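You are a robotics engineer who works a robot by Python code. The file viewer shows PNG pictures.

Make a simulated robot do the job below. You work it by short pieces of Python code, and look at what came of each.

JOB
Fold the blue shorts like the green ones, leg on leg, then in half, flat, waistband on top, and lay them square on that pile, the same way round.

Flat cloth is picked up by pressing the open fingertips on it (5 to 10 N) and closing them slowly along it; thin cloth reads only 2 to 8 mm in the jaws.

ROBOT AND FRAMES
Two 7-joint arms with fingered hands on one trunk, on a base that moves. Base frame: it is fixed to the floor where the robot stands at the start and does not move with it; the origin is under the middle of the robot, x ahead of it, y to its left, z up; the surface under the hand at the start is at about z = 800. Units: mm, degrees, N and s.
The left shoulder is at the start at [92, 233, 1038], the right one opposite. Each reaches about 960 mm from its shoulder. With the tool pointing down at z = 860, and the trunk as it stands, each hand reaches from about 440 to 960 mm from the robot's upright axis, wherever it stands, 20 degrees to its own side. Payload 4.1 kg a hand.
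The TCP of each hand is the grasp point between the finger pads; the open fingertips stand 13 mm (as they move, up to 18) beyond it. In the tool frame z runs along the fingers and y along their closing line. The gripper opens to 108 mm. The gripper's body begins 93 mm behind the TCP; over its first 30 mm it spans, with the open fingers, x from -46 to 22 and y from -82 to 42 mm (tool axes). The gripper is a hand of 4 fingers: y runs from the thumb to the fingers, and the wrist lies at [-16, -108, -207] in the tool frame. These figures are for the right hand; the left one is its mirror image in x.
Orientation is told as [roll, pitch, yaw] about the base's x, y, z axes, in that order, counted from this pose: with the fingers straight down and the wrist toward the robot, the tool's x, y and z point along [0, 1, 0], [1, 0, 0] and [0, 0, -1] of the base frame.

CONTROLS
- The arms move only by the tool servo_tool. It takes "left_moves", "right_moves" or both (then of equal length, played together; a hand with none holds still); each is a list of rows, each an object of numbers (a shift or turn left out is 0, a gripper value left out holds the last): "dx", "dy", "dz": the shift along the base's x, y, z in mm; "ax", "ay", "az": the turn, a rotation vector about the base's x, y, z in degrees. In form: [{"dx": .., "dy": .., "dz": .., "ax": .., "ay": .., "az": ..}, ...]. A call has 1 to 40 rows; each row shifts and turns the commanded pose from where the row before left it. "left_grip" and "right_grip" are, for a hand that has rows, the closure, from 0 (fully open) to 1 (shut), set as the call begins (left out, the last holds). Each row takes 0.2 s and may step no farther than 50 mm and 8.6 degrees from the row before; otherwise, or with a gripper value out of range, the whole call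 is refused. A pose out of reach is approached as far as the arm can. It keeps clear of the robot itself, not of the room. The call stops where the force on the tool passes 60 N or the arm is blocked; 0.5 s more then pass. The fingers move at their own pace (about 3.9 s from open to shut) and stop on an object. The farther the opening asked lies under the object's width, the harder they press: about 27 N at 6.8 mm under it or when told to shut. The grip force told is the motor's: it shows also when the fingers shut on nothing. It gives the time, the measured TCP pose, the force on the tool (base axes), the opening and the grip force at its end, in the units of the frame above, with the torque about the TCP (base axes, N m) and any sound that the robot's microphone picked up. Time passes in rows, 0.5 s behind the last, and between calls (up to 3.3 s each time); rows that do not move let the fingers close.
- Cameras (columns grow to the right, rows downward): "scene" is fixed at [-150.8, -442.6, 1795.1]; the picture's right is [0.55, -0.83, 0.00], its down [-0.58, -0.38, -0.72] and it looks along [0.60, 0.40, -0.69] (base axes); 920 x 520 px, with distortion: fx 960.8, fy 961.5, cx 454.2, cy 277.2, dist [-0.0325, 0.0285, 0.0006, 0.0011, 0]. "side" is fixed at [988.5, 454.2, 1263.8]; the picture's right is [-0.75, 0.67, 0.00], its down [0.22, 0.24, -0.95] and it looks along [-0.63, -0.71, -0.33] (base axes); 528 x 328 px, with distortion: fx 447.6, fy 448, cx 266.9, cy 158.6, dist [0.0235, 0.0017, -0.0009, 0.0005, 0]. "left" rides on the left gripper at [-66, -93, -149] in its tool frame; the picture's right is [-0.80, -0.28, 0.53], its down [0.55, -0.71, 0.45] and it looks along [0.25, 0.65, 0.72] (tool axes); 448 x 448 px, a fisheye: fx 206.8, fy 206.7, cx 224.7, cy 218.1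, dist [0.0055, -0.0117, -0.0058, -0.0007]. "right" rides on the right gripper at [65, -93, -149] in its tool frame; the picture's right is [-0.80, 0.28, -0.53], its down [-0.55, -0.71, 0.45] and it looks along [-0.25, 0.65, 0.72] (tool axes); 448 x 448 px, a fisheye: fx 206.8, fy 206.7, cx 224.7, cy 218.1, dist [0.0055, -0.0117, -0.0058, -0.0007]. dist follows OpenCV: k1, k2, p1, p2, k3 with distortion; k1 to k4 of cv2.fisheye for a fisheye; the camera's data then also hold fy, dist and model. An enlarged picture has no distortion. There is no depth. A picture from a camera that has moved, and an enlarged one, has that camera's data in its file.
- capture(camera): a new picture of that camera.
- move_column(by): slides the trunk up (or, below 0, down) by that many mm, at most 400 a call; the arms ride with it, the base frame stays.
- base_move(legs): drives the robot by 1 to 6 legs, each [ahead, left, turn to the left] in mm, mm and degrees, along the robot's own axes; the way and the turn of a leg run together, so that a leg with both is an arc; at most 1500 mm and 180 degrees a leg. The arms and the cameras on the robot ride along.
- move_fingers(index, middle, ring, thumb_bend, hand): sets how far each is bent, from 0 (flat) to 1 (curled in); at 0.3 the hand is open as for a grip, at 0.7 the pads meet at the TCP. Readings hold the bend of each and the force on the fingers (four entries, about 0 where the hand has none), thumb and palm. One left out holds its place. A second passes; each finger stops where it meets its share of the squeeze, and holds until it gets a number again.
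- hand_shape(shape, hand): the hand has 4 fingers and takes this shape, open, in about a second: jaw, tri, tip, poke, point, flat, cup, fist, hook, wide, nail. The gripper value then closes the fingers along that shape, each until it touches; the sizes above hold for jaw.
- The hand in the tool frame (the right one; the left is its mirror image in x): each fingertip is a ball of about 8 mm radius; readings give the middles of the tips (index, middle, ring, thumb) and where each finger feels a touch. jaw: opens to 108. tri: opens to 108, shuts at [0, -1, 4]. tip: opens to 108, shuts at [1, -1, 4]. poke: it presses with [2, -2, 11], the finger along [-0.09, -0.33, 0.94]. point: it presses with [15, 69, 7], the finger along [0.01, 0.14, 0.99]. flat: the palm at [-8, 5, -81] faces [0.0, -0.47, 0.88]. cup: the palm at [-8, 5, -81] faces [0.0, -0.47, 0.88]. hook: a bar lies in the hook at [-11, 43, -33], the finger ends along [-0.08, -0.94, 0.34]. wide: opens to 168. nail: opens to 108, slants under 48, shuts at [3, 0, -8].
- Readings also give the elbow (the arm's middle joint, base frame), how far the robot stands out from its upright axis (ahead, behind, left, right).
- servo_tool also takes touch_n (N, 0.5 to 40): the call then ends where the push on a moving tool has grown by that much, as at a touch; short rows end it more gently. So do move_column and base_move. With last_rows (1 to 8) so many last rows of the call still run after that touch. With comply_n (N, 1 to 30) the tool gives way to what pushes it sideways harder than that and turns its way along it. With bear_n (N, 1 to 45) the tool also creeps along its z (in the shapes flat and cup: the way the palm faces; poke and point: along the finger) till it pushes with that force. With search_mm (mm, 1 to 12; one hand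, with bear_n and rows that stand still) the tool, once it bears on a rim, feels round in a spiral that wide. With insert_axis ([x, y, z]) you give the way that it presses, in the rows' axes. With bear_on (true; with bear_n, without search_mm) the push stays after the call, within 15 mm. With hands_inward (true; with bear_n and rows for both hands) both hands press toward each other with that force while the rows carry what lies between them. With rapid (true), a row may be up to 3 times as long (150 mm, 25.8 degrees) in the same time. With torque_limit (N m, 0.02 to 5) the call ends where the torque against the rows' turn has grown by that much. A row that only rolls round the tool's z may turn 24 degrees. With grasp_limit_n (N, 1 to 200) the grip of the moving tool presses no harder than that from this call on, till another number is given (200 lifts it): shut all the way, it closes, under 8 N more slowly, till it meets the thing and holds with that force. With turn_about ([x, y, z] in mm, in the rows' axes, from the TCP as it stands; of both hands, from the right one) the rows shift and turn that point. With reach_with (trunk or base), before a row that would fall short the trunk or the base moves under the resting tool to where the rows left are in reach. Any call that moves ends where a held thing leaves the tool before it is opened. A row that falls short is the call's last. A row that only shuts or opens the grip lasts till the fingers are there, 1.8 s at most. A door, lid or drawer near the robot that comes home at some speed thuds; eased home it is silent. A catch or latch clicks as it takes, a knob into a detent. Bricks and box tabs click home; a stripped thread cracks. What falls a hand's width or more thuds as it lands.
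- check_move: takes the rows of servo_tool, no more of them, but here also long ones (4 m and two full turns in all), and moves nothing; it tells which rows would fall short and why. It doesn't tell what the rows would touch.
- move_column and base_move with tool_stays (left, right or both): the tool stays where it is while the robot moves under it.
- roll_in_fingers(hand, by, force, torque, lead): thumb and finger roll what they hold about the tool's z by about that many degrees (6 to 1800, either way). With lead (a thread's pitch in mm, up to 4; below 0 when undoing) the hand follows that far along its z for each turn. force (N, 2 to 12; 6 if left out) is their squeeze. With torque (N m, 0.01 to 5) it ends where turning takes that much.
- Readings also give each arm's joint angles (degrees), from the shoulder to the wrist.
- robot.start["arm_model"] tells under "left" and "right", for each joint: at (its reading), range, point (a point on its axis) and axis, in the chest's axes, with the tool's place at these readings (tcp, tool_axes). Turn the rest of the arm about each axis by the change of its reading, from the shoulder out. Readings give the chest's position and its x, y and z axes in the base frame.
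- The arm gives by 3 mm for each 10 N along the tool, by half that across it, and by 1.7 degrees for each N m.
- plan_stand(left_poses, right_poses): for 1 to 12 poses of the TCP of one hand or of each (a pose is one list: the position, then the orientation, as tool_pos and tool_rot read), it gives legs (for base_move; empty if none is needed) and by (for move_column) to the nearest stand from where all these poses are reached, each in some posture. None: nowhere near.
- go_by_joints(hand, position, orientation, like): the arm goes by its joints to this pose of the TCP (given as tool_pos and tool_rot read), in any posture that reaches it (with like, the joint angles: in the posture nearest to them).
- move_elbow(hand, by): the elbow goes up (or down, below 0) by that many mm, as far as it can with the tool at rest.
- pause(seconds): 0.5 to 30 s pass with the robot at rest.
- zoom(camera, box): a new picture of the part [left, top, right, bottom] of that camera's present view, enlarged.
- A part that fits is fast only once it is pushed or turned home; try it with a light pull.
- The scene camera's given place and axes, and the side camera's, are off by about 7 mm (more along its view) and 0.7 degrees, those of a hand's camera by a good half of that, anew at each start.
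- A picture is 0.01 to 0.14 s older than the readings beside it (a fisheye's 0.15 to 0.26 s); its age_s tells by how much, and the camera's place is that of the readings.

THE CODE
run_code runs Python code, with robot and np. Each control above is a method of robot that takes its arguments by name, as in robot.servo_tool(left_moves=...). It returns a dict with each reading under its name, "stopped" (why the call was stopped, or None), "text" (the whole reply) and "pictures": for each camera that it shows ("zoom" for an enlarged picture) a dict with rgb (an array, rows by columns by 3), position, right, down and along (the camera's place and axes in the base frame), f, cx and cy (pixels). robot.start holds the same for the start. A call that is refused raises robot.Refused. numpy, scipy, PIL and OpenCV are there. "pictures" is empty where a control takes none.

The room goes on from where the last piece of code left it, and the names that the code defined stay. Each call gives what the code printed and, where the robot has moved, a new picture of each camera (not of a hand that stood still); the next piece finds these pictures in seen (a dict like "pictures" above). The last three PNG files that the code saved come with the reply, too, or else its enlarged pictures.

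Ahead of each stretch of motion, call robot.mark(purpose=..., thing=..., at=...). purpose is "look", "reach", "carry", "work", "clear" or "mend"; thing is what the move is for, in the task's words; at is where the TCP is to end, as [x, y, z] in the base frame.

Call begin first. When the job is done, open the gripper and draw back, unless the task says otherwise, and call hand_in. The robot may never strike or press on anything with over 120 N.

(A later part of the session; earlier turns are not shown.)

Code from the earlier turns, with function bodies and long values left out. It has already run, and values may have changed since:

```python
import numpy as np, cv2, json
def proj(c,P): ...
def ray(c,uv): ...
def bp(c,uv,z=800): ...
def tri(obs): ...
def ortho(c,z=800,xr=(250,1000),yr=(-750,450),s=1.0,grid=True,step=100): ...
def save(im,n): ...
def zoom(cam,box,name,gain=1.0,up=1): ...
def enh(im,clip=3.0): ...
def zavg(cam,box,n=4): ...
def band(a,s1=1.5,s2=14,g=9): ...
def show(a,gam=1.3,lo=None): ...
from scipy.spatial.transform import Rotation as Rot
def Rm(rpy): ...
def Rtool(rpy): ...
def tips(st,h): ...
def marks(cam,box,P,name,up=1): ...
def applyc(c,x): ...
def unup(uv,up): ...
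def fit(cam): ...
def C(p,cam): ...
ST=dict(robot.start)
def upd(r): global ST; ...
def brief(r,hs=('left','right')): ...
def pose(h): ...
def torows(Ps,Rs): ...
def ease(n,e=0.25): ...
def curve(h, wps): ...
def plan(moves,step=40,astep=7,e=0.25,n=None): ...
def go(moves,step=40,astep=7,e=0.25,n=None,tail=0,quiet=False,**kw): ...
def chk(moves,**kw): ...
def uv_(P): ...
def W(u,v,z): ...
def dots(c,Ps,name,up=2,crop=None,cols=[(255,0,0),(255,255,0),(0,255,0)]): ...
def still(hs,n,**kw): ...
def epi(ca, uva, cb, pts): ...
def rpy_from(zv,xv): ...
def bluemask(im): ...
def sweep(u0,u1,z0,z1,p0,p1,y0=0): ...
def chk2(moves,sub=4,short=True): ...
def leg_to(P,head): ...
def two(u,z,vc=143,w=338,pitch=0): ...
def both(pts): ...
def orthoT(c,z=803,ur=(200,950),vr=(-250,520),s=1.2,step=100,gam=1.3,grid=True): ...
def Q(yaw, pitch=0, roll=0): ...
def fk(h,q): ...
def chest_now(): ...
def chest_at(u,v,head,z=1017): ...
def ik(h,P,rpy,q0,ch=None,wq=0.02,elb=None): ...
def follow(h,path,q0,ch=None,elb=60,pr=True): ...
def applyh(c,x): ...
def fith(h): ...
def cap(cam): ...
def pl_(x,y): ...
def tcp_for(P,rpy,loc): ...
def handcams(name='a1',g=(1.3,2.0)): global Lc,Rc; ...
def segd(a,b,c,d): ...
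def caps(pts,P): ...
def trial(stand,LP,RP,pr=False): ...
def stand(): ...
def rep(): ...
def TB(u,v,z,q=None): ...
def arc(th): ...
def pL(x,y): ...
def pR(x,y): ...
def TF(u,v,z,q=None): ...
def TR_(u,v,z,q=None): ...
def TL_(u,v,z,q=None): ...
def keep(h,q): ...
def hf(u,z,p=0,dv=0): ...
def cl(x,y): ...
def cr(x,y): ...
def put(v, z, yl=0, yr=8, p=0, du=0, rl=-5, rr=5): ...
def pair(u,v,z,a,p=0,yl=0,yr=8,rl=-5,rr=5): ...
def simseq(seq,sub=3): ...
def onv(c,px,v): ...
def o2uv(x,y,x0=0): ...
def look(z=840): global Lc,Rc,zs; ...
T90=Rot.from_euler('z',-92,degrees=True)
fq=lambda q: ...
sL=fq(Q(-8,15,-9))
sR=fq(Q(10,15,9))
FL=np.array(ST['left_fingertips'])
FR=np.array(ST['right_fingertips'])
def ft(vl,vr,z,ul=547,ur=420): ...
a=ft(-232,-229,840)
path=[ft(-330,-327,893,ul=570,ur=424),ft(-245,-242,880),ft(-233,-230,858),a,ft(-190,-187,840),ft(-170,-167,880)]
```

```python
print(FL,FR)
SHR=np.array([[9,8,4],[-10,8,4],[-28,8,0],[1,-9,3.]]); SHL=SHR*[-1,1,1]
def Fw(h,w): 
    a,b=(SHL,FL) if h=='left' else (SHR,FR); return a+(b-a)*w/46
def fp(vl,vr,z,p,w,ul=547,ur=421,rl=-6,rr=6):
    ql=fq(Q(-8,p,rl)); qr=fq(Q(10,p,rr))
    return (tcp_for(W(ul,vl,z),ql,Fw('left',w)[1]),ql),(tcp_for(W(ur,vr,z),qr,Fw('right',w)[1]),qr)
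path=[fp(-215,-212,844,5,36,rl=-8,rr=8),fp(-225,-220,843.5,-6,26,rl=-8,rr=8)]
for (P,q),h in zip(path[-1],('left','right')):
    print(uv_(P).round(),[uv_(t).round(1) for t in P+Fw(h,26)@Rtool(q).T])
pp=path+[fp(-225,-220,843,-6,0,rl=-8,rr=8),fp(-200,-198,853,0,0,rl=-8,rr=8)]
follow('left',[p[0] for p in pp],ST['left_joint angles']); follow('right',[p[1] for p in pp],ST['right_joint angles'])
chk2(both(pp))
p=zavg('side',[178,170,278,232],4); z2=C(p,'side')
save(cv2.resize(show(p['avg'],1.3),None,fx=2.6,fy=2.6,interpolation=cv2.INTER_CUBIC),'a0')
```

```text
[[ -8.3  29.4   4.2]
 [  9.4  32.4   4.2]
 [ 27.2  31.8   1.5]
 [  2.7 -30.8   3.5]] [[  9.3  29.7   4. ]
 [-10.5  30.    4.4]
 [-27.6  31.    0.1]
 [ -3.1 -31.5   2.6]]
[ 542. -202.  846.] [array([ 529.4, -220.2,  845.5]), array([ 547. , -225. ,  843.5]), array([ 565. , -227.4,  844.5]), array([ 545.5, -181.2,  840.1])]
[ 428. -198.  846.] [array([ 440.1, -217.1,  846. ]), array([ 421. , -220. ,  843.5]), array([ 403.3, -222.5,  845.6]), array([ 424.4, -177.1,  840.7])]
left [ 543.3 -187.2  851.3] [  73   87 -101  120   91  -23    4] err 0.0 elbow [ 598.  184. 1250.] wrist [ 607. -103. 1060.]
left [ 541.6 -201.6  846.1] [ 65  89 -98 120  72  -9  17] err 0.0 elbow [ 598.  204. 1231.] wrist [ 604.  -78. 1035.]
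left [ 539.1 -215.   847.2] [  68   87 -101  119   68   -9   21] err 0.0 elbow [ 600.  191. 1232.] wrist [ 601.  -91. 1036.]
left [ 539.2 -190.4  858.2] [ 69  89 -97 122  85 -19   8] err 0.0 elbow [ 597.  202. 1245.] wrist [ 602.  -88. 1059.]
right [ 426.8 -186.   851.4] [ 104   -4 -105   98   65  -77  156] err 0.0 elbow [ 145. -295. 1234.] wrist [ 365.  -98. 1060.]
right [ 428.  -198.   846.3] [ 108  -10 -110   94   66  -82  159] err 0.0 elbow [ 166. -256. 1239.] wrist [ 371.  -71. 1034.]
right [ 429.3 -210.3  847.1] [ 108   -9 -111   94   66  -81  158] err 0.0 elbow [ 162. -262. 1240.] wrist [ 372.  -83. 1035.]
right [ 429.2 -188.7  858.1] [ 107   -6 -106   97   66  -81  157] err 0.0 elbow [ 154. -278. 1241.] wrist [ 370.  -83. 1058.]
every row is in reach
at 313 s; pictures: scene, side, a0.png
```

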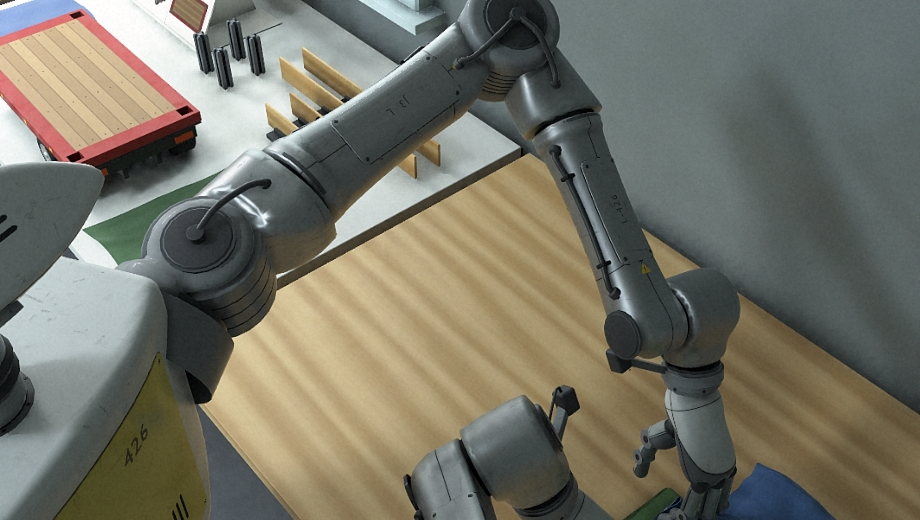

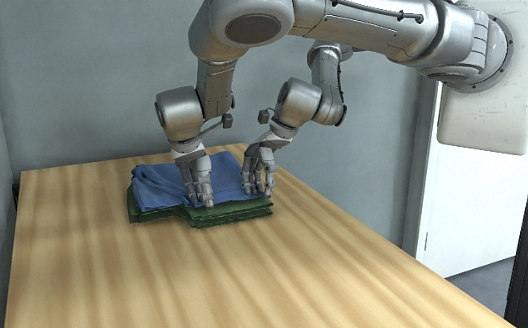

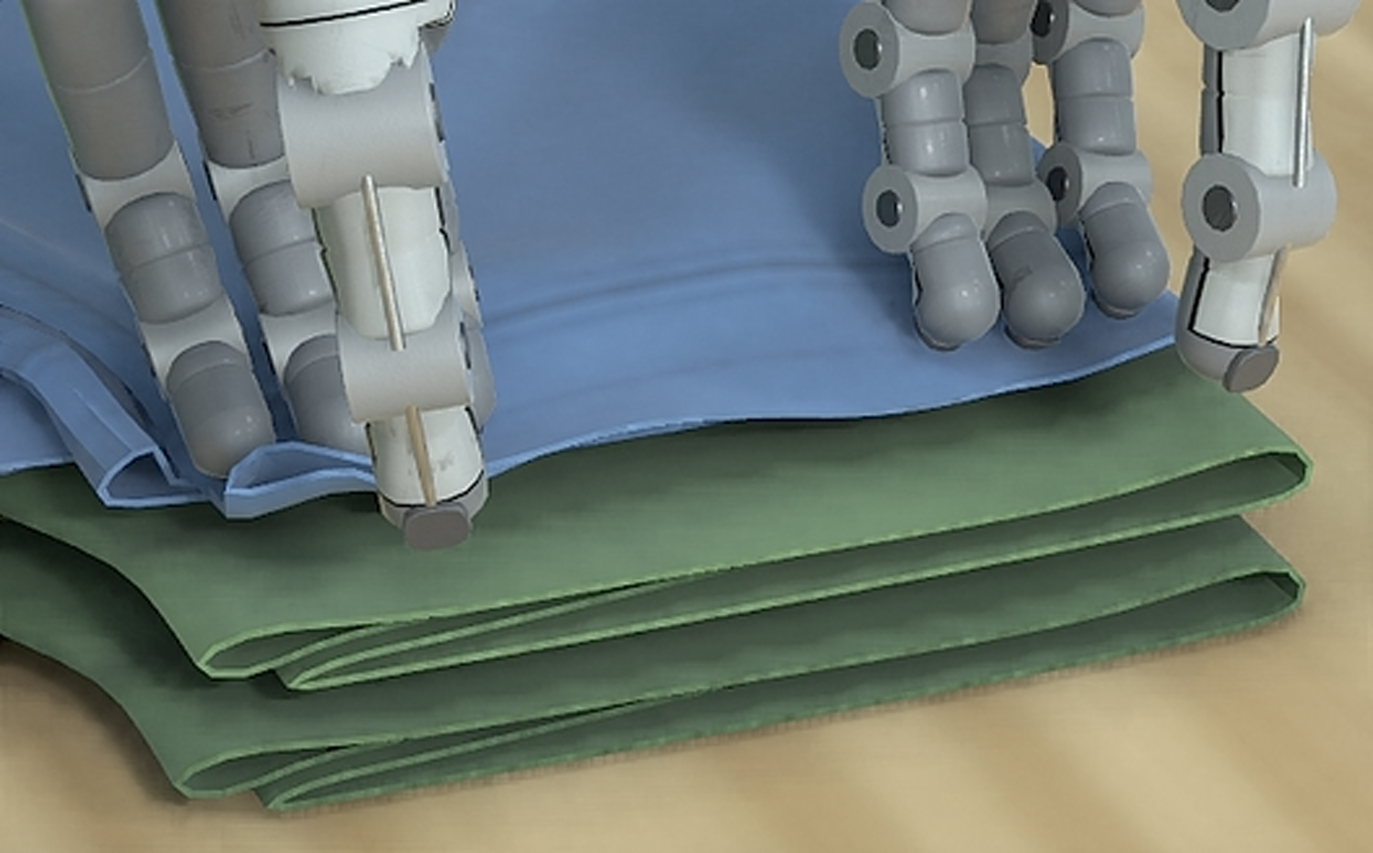

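```python
print(ST['left_joint angles'],ST['right_joint angles'])
pp=[fp(-215,-212,844,5,36,rl=-6,rr=8),fp(-225,-220,843.5,-5,26,rl=-5,rr=8),fp(-200,-198,853,0,0,rl=-5,rr=8)]
for cz in (1120,1080):
  for elb in (60,110):
    ch=chest_at(-30.3,102.6,-60,cz); print(cz,elb)
    follow('left',[p[0] for p in pp],ST['left_joint angles'],ch,elb=elb); follow('right',[p[1] for p in pp],ST['right_joint angles'],ch,elb=elb-50)
```

```text
[84.4, 84.4, -109.4, 116.6, 102.9, -31.5, -1.6] [92.2, 1.8, -95.3, 100.8, 58.9, -81.6, 149.1]
1120 60
left [ 543.  -187.2  851.2] [ 71  92 -89 123  92 -33   5] err 0.0 elbow [ 591.  212. 1202.] wrist [ 599. -103. 1062.]
left [ 541.5 -201.6  846.2] [ 61  93 -84 125  79 -21  13] err 0.0 elbow [ 589.  231. 1185.] wrist [ 594.  -81. 1040.]
left [ 538.9 -190.4  857.8] [ 60  93 -78 126  86 -30   9] err 0.0 elbow [ 588.  233. 1187.] wrist [ 592.  -87. 1061.]
right [ 426.8 -186.   851.4] [ 95   0 -90 100  60 -95 146] err 0.0 elbow [ 119. -326. 1132.] wrist [ 366.  -98. 1060.]
right [ 428.  -198.   846.7] [  96   -4  -94   97   57 -100  148] err 0.0 elbow [ 134. -305. 1131.] wrist [ 370.  -74. 1037.]
right [ 429.2 -188.7  858.1] [ 95  -2 -90  98  58 -99 146] err 0.0 elbow [ 128. -315. 1130.] wrist [ 370.  -83. 1058.]
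1120 110
left [ 543.  -187.2  851.2] [  87   91 -108  123   95  -27    5] err 0.0 elbow [ 587.  197. 1230.] wrist [ 599. -103. 1062.]
left [ 541.5 -201.6  846.2] [  83   93 -111  125   75  -13   18] err 0.0 elbow [ 587.  212. 1220.] wrist [ 594.  -81. 1040.]
left [ 538.9 -190.4  857.8] [  86   93 -110  126   86  -21   11] err 0.0 elbow [ 584.  212. 1231.] wrist [ 592.  -87. 1061.]
right [ 426.8 -186.   851.4] [103   0 -95 100  66 -87 150] err 0.0 elbow [ 126. -315. 1178.] wrist [ 365.  -98. 1060.]
right [ 428.  -198.   846.7] [105  -4 -99  98  64 -92 153] err 0.0 elbow [ 143. -289. 1180.] wrist [ 370.  -74. 1037.]
right [ 429.2 -188.7  858.1] [104  -2 -96  99  65 -91 151] err 0.0 elbow [ 135. -302. 1180.] wrist [ 370.  -83. 1058.]
1080 60
left [ 543.  -187.2  851.2] [ 71  94 -81 124  97 -38   4] err 0.0 elbow [ 587.  224. 1169.] wrist [ 599. -103. 1062.]
left [ 541.5 -201.6  846.2] [ 58  95 -73 127  87 -27   8] err 0.0 elbow [ 585.  244. 1152.] wrist [ 594.  -81. 1040.]
left [ 538.9 -190.4  857.8] [ 55  95 -64 127  92 -37   7] err 0.0 elbow [ 585.  245. 1149.] wrist [ 592.  -87. 1061.]
right [ 426.8 -186.   851.4] [  95    1  -83  101   60 -100  143] err 0.0 elbow [ 116. -331. 1094.] wrist [ 366.  -98. 1060.]
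right [ 428.  -198.   846.7] [  95   -3  -87   99   56 -106  144] err 0.0 elbow [ 130. -312. 1091.] wrist [ 370.  -74. 1037.]
right [ 429.2 -188.7  858.1] [  95   -1  -83  100   58 -105  142] err 0.0 elbow [ 124. -320. 1090.] wrist [ 370.  -83. 1058.]
1080 110
left [ 543.  -187.2  851.2] [  87   94 -101  124  100  -33    3] err 0.0 elbow [ 582.  214. 1196.] wrist [ 599. -103. 1062.]
left [ 541.5 -201.6  846.2] [  83   96 -102  127   87  -20    9] err 0.0 elbow [ 581.  229. 1189.] wrist [ 594.  -81. 1040.]
left [ 538.9 -190.4  857.8] [ 84  96 -99 127  93 -28   6] err 0.0 elbow [ 580.  230. 1193.] wrist [ 592.  -87. 1061.]
right [ 426.8 -186.   851.4] [102   2 -89 102  66 -93 147] err 0.0 elbow [ 119. -324. 1140.] wrist [ 366.  -98. 1060.]
right [ 428.  -198.   846.7] [104  -2 -92  99  63 -98 149] err 0.0 elbow [ 135. -302. 1140.] wrist [ 370.  -74. 1037.]
right [ 429.2 -188.7  858.1] [103   0 -89 100  65 -97 147] err 0.0 elbow [ 128. -312. 1140.] wrist [ 370.  -83. 1058.]
at 313 s; pictures: none, as the robot has not moved
```

```python
pp=[fp(-215,-212,844,5,36,rl=-6,rr=8),fp(-225,-220,843.5,-5,26,rl=-5,rr=8)]
robot.mark(purpose='reach',thing='waistband of the blue shorts',at=[float(x) for x in pp[-1][1][0]])
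r=upd(robot.move_column(by=-80,tool_stays='both')); brief(r); print(ST['left_joint angles'],ST['right_joint angles'])
if not r['stopped'] and chk2(both(pp)):
    r=go(both(pp),step=10,astep=3.5,tail=2,left_grip=0.76,right_grip=0.76)
rep(); print(ST['left_joint angles'],ST['right_joint angles'])
for h in ('left','right'): print(h,[uv_(t).round(1) for t in tips(ST,h)])
def look2():
    global z2
    p=zavg('side',[178,170,278,232],4); z2=C(p,'side')
    save(cv2.resize(show(p['avg'],1.3),None,fx=2.6,fy=2.6,interpolation=cv2.INTER_CUBIC),'a2')
look(842); look2()
```

```text
t 314.6 stopped: None
  left [484.7, -305.9, 856.4] [-11.4, 12.8, -116.8] F [-2.9, -2.0, 4.5] w 45.9 gf 0.0 ff [0.1, 0.1, 0.1, 0.0, 0.1, 0.1]
  right [366.2, -275.0, 855.5] [11.8, 12.9, -93.7] F [2.3, 0.7, 1.3] w 45.6 gf 0.2 ff [0.0, 0.0, 0.0, 0.0, 0.0, 0.0]
[92.9, 89.4, -107.1, 119.0, 109.8, -40.7, -2.9] [98.6, 5.4, -88.1, 104.8, 66.3, -85.3, 147.3]
every row is in reach
t 316.6 stopped: None
  left [475.3, -328.1, 846.5] [-4.2, -5.3, -114.2] F [1.2, 2.0, 6.6] w 24.4 gf 0.0 ff [0.1, 0.1, 0.0, 0.0, 2.1, 0.0]
  right [366.3, -297.4, 846.4] [7.3, -6.3, -97.3] F [1.7, 1.3, 2.7] w 26.9 gf 0.1 ff [0.0, 0.0, 0.0, 0.0, 0.0, 0.0]
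stand [np.float64(-30.3), np.float64(102.6), -60.0, 1103.6] L [ 542.  -199.6  846.5] R [ 428.8 -197.   846.4] elbows [ 581.4  220.5 1212. ] [ 139.9 -299.6 1161. ]
[85.1, 94.6, -109.2, 127.0, 80.6, -16.2, 13.2] [104.2, -2.9, -95.6, 99.5, 63.3, -96.1, 151.9]
left [array([ 529. , -220.3,  843.8]), array([ 546.3, -221.9,  843.9]), array([ 566.1, -226.1,  846.1]), array([ 546.5, -179.6,  840.9])]
right [array([ 440.2, -216.3,  845.5]), array([ 422.4, -218.7,  843.5]), array([ 403.9, -221.8,  845. ]), array([ 425.3, -176.7,  840.9])]
at 317 s; pictures: scene, right, left, side, a0.png, a1.png, a2.png
```

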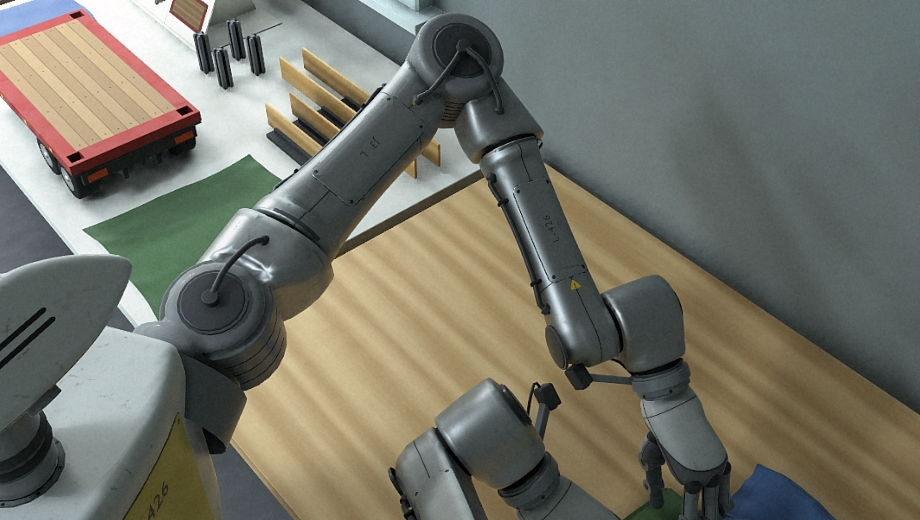

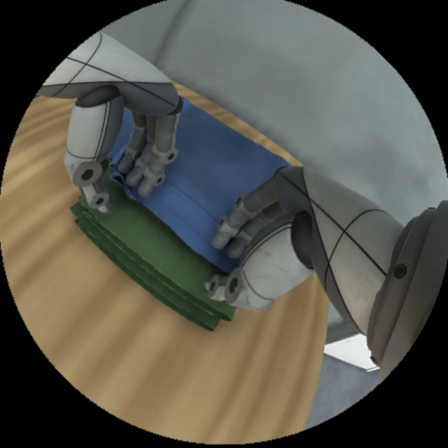

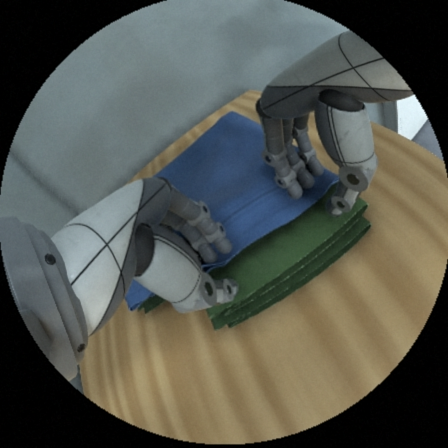

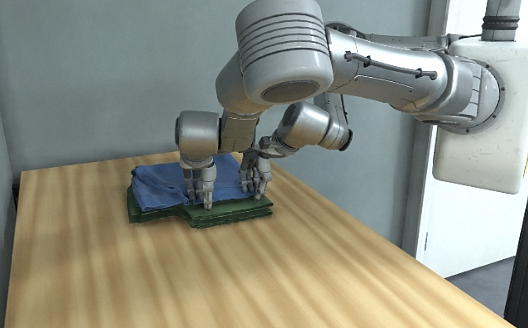

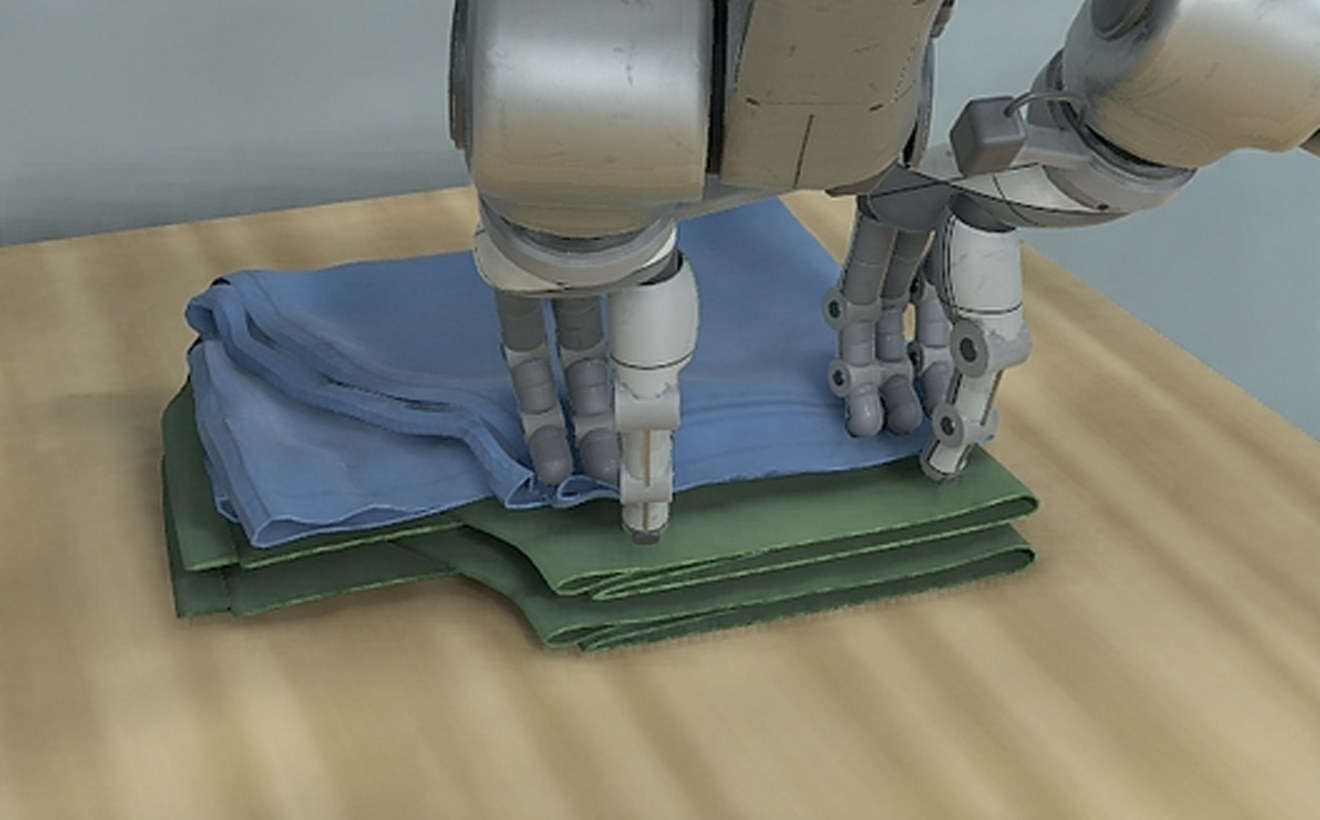

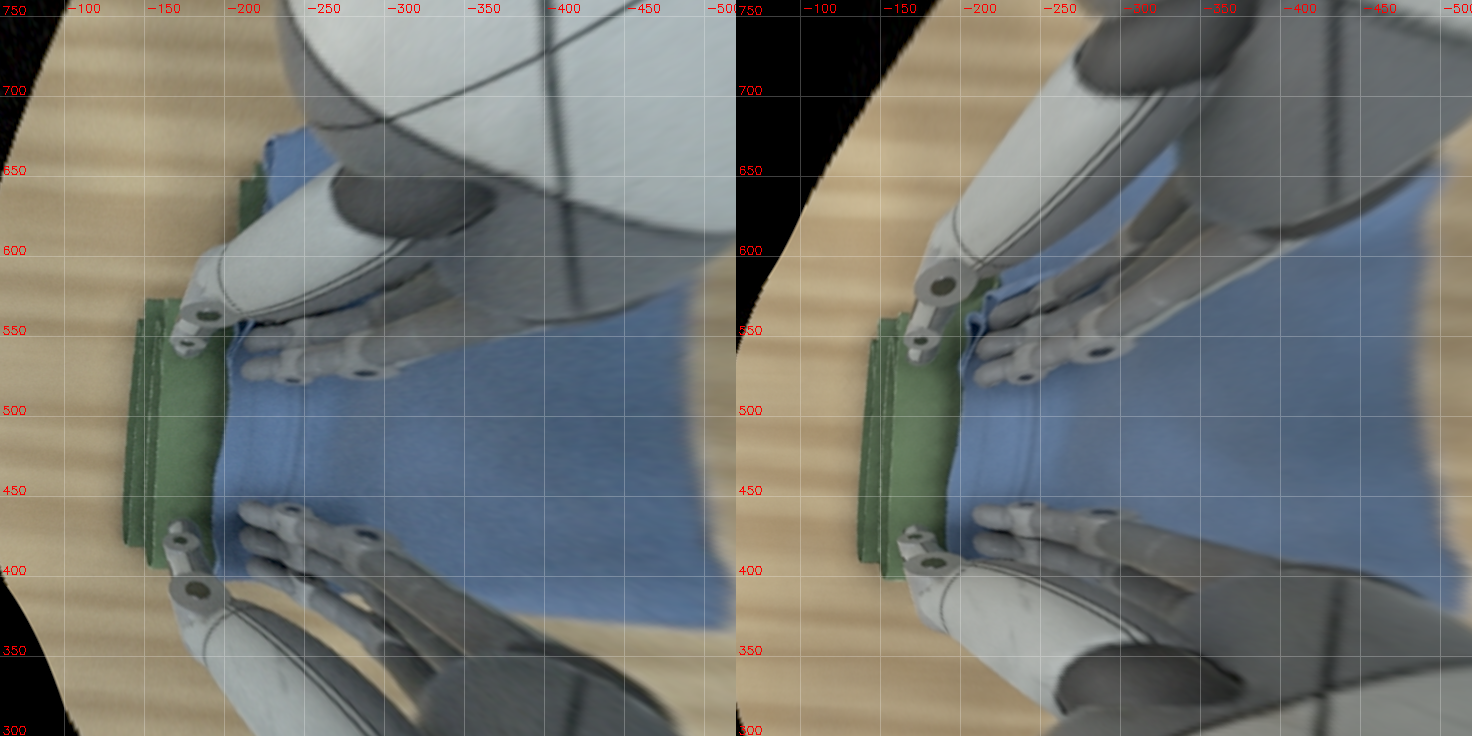

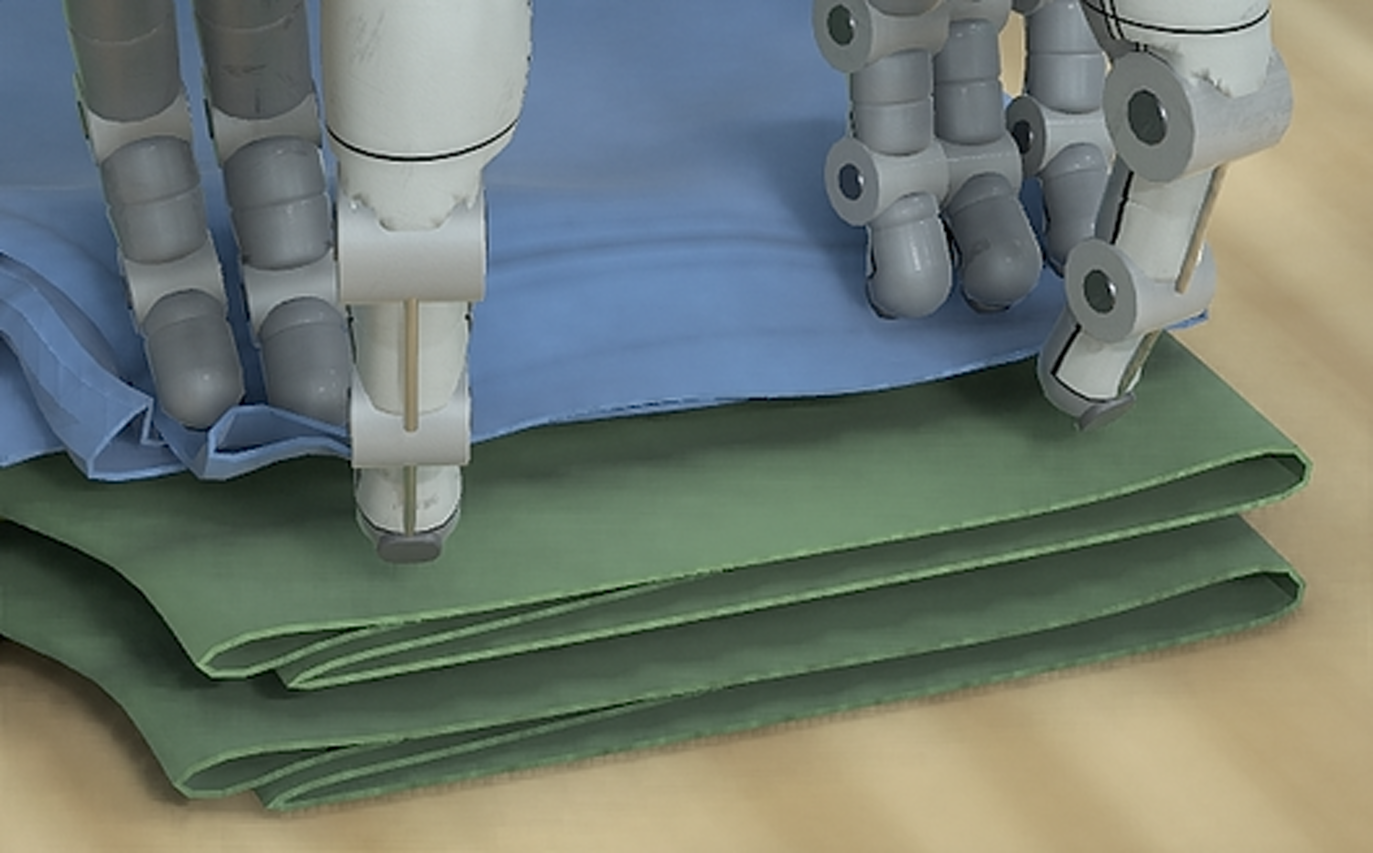

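```python
robot.mark(purpose='reach',thing='waistband of the blue shorts',at=[float(x) for x in fp(-236,-231,844.5,-5,38,rl=-5,rr=8)[1][0]])
pp=[fp(-225,-221,852,-5,28,rl=-5,rr=8),fp(-234,-229,854,-5,38,rl=-5,rr=8),fp(-236,-231,844.0,-5,38,rl=-5,rr=8)]
r=go(both(pp[:1]),n=1,quiet=True) if False else None
r=go(both(pp),n=7,tail=1,left_grip=0.65,right_grip=0.65)
rep(); print(ST['left_joint angles'],ST['right_joint angles'])
for h in ('left','right'): print(h,[uv_(t).round(1) for t in tips(ST,h)])
look(842); look2()
```

```text
t 318.6 stopped: None
  left [474.0, -335.9, 847.2] [-4.1, -5.8, -114.0] F [-1.1, -0.1, 8.8] w 38.9 gf 0.1 ff [0.0, 0.0, 0.1, 0.0, 2.3, 0.1]
  right [362.4, -303.7, 847.3] [6.9, -6.7, -97.2] F [1.8, 0.8, 3.1] w 38.9 gf 0.0 ff [0.0, 0.0, 0.1, 0.0, 0.1, 0.1]
stand [np.float64(-30.3), np.float64(102.6), -60.0, 1103.6] L [ 542.6 -207.5  847.2] R [ 426.5 -204.   847.3] elbows [ 582.7  215.7 1210. ] [ 137.7 -303.3 1161. ]
[84.3, 93.8, -108.4, 126.3, 78.8, -15.6, 15.1] [104.0, -2.3, -95.8, 99.7, 63.1, -96.3, 151.2]
left [array([ 530.1, -232.4,  846.1]), array([ 547. , -236.4,  845.7]), array([ 566.4, -237.7,  848.5]), array([ 548.5, -181.3,  841.7])]
right [array([ 439. , -229.4,  847.1]), array([ 420.5, -232.8,  845.7]), array([ 402.4, -234. ,  846.3]), array([ 421.4, -176.9,  841.6])]
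at 319 s; pictures: scene, right, left, side, a0.png, a1.png, a2.png
```

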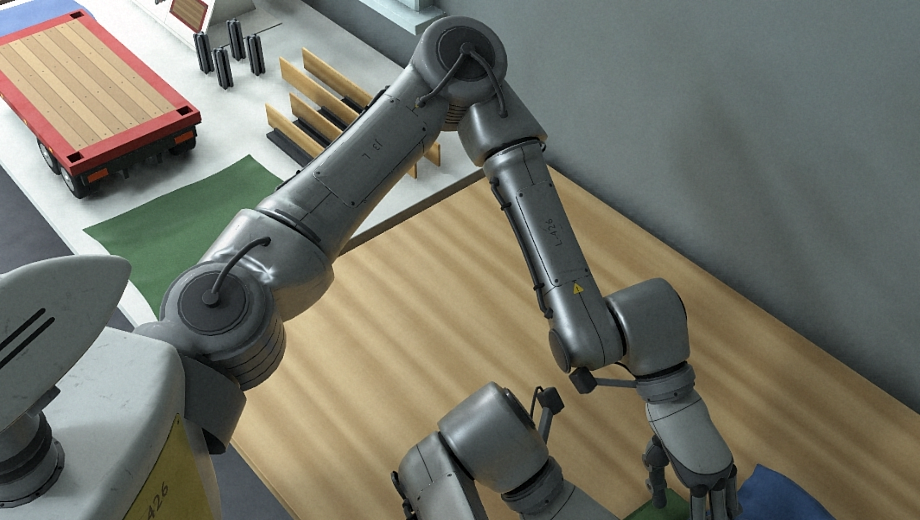

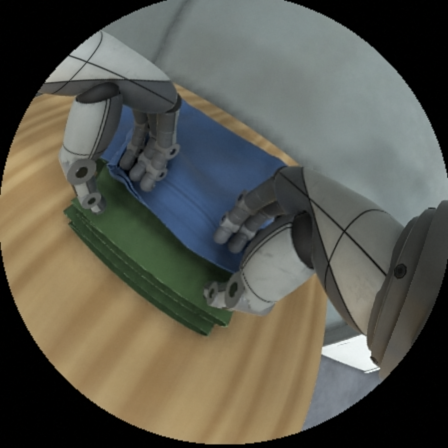

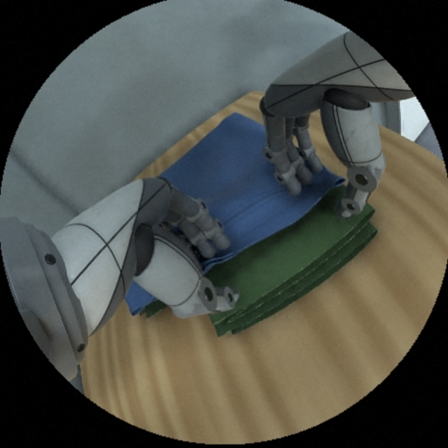

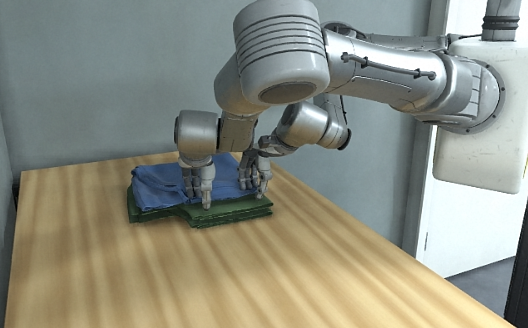

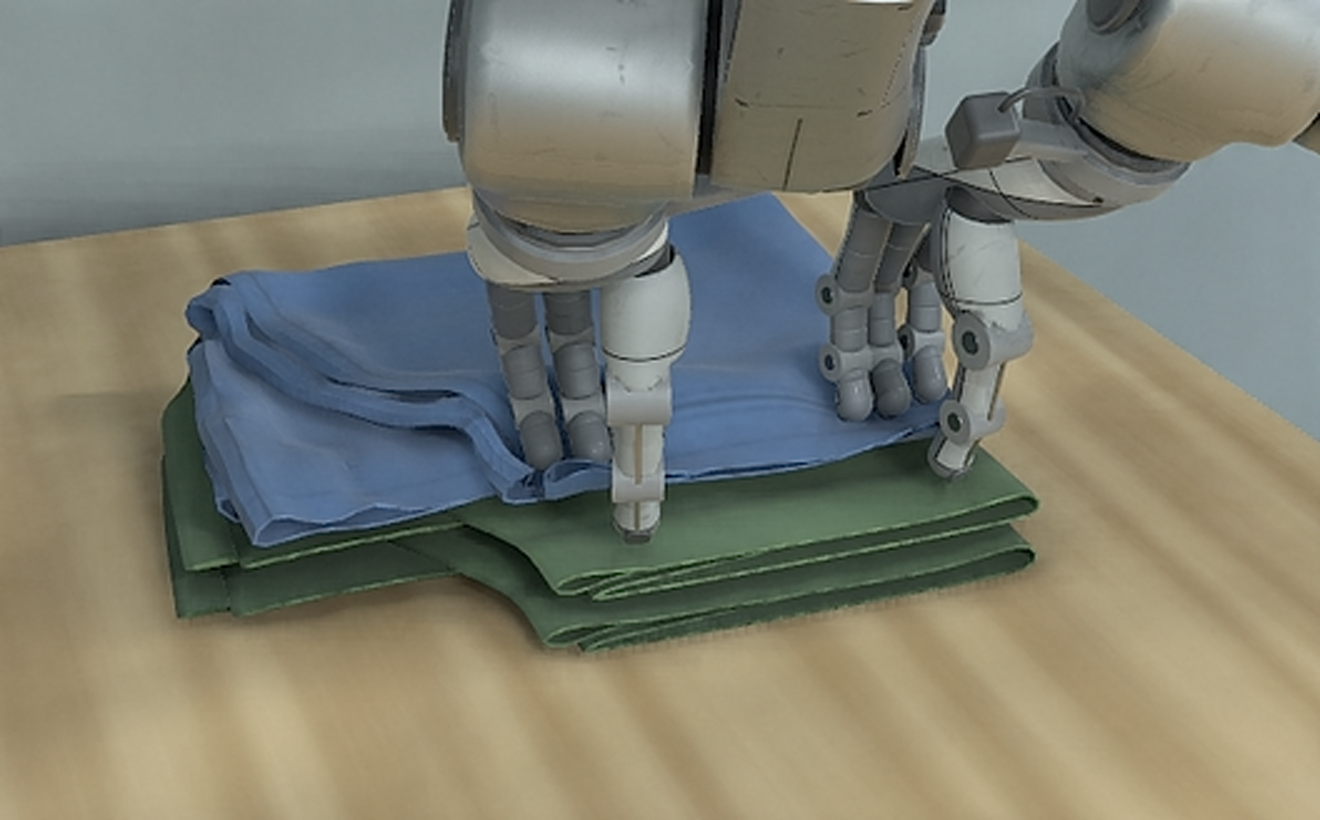

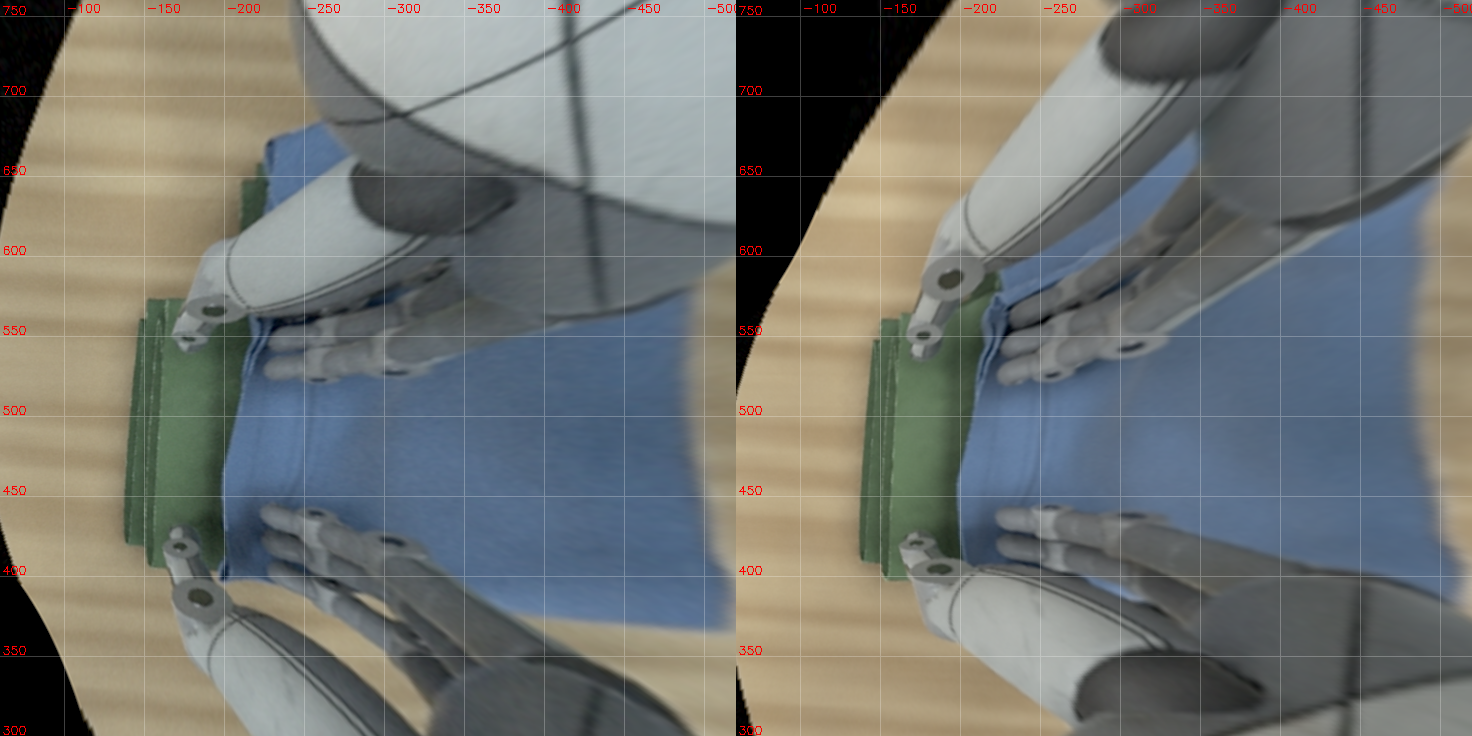

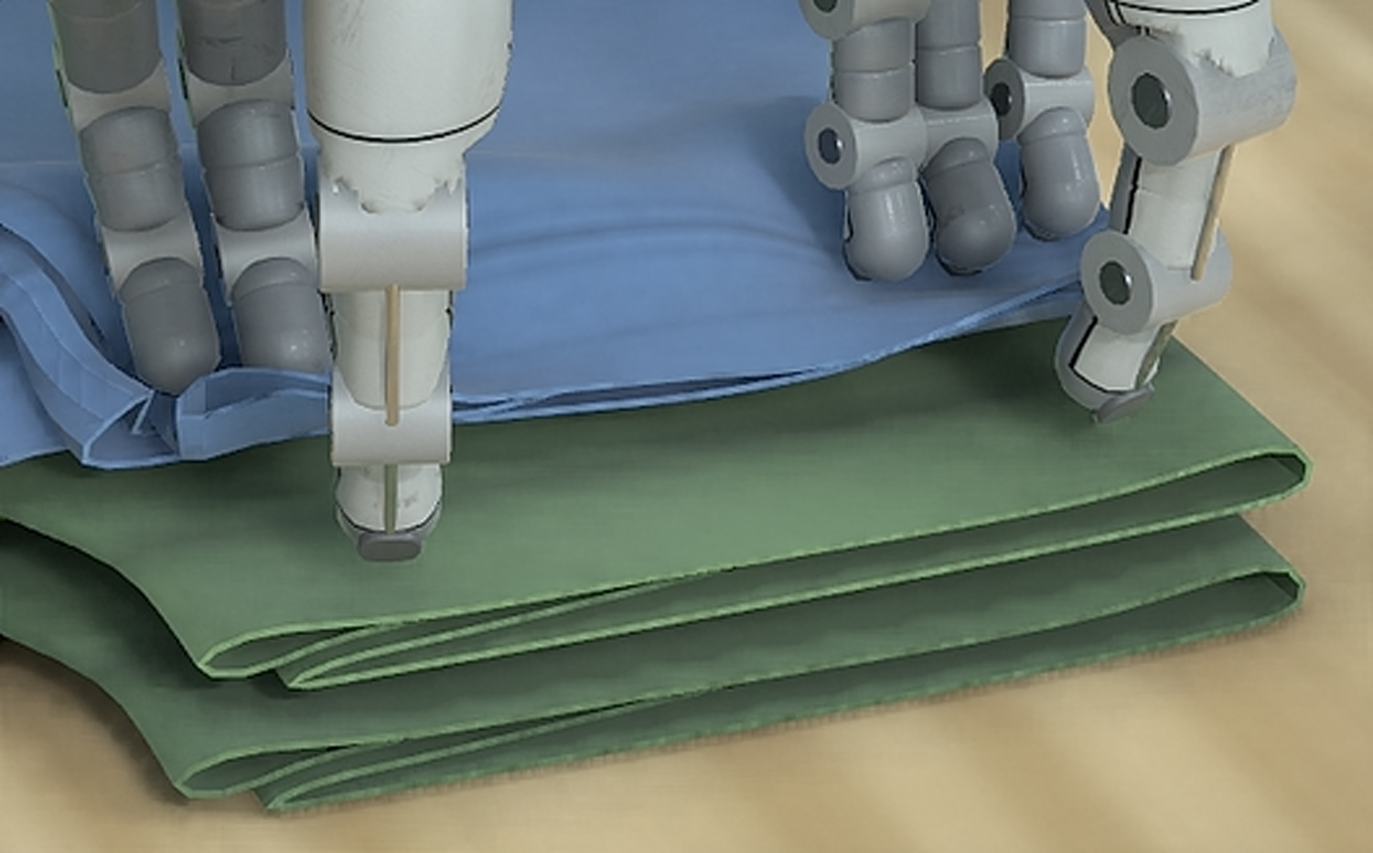

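```python
robot.mark(purpose='reach',thing='waistband of the blue shorts',at=[float(x) for x in W(426.5,-204,845)])
r=upd(robot.servo_tool(left_moves=[dict(dz=-0.2 if 2<=i<7 else 0) for i in range(10)],right_moves=[dict(dz=-0.6 if i<5 else 0) for i in range(10)],left_grip=1,right_grip=1)); brief(r)
for h in ('left','right'): print(h,[uv_(t).round(1) for t in tips(ST,h)])
look(842); look2()
```

```text
t 323.3 stopped: None
  left [473.7, -336.3, 846.6] [-4.0, -5.9, -114.1] F [-1.4, -3.7, 8.0] w 0.0 gf 26.7 ff [0.1, 0.1, 0.1, 0.0, 0.0, 0.1]
  right [362.7, -303.7, 845.9] [6.8, -6.7, -97.2] F [1.5, 0.5, 6.8] w 0.0 gf 27.0 ff [0.1, 0.0, 0.0, 0.0, 0.0, 0.1]
left [array([ 533.4, -208.2,  843.7]), array([ 547.9, -218.5,  842.3]), array([ 569. , -213.2,  842.9]), array([ 541.3, -204.2,  844.1])]
right [array([ 437.9, -205.8,  842.7]), array([ 419.4, -212.4,  842. ]), array([ 400.4, -207.2,  842.7]), array([ 429. , -202.1,  843.3])]
at 323 s; pictures: scene, right, left, side, a0.png, a1.png, a2.png
```

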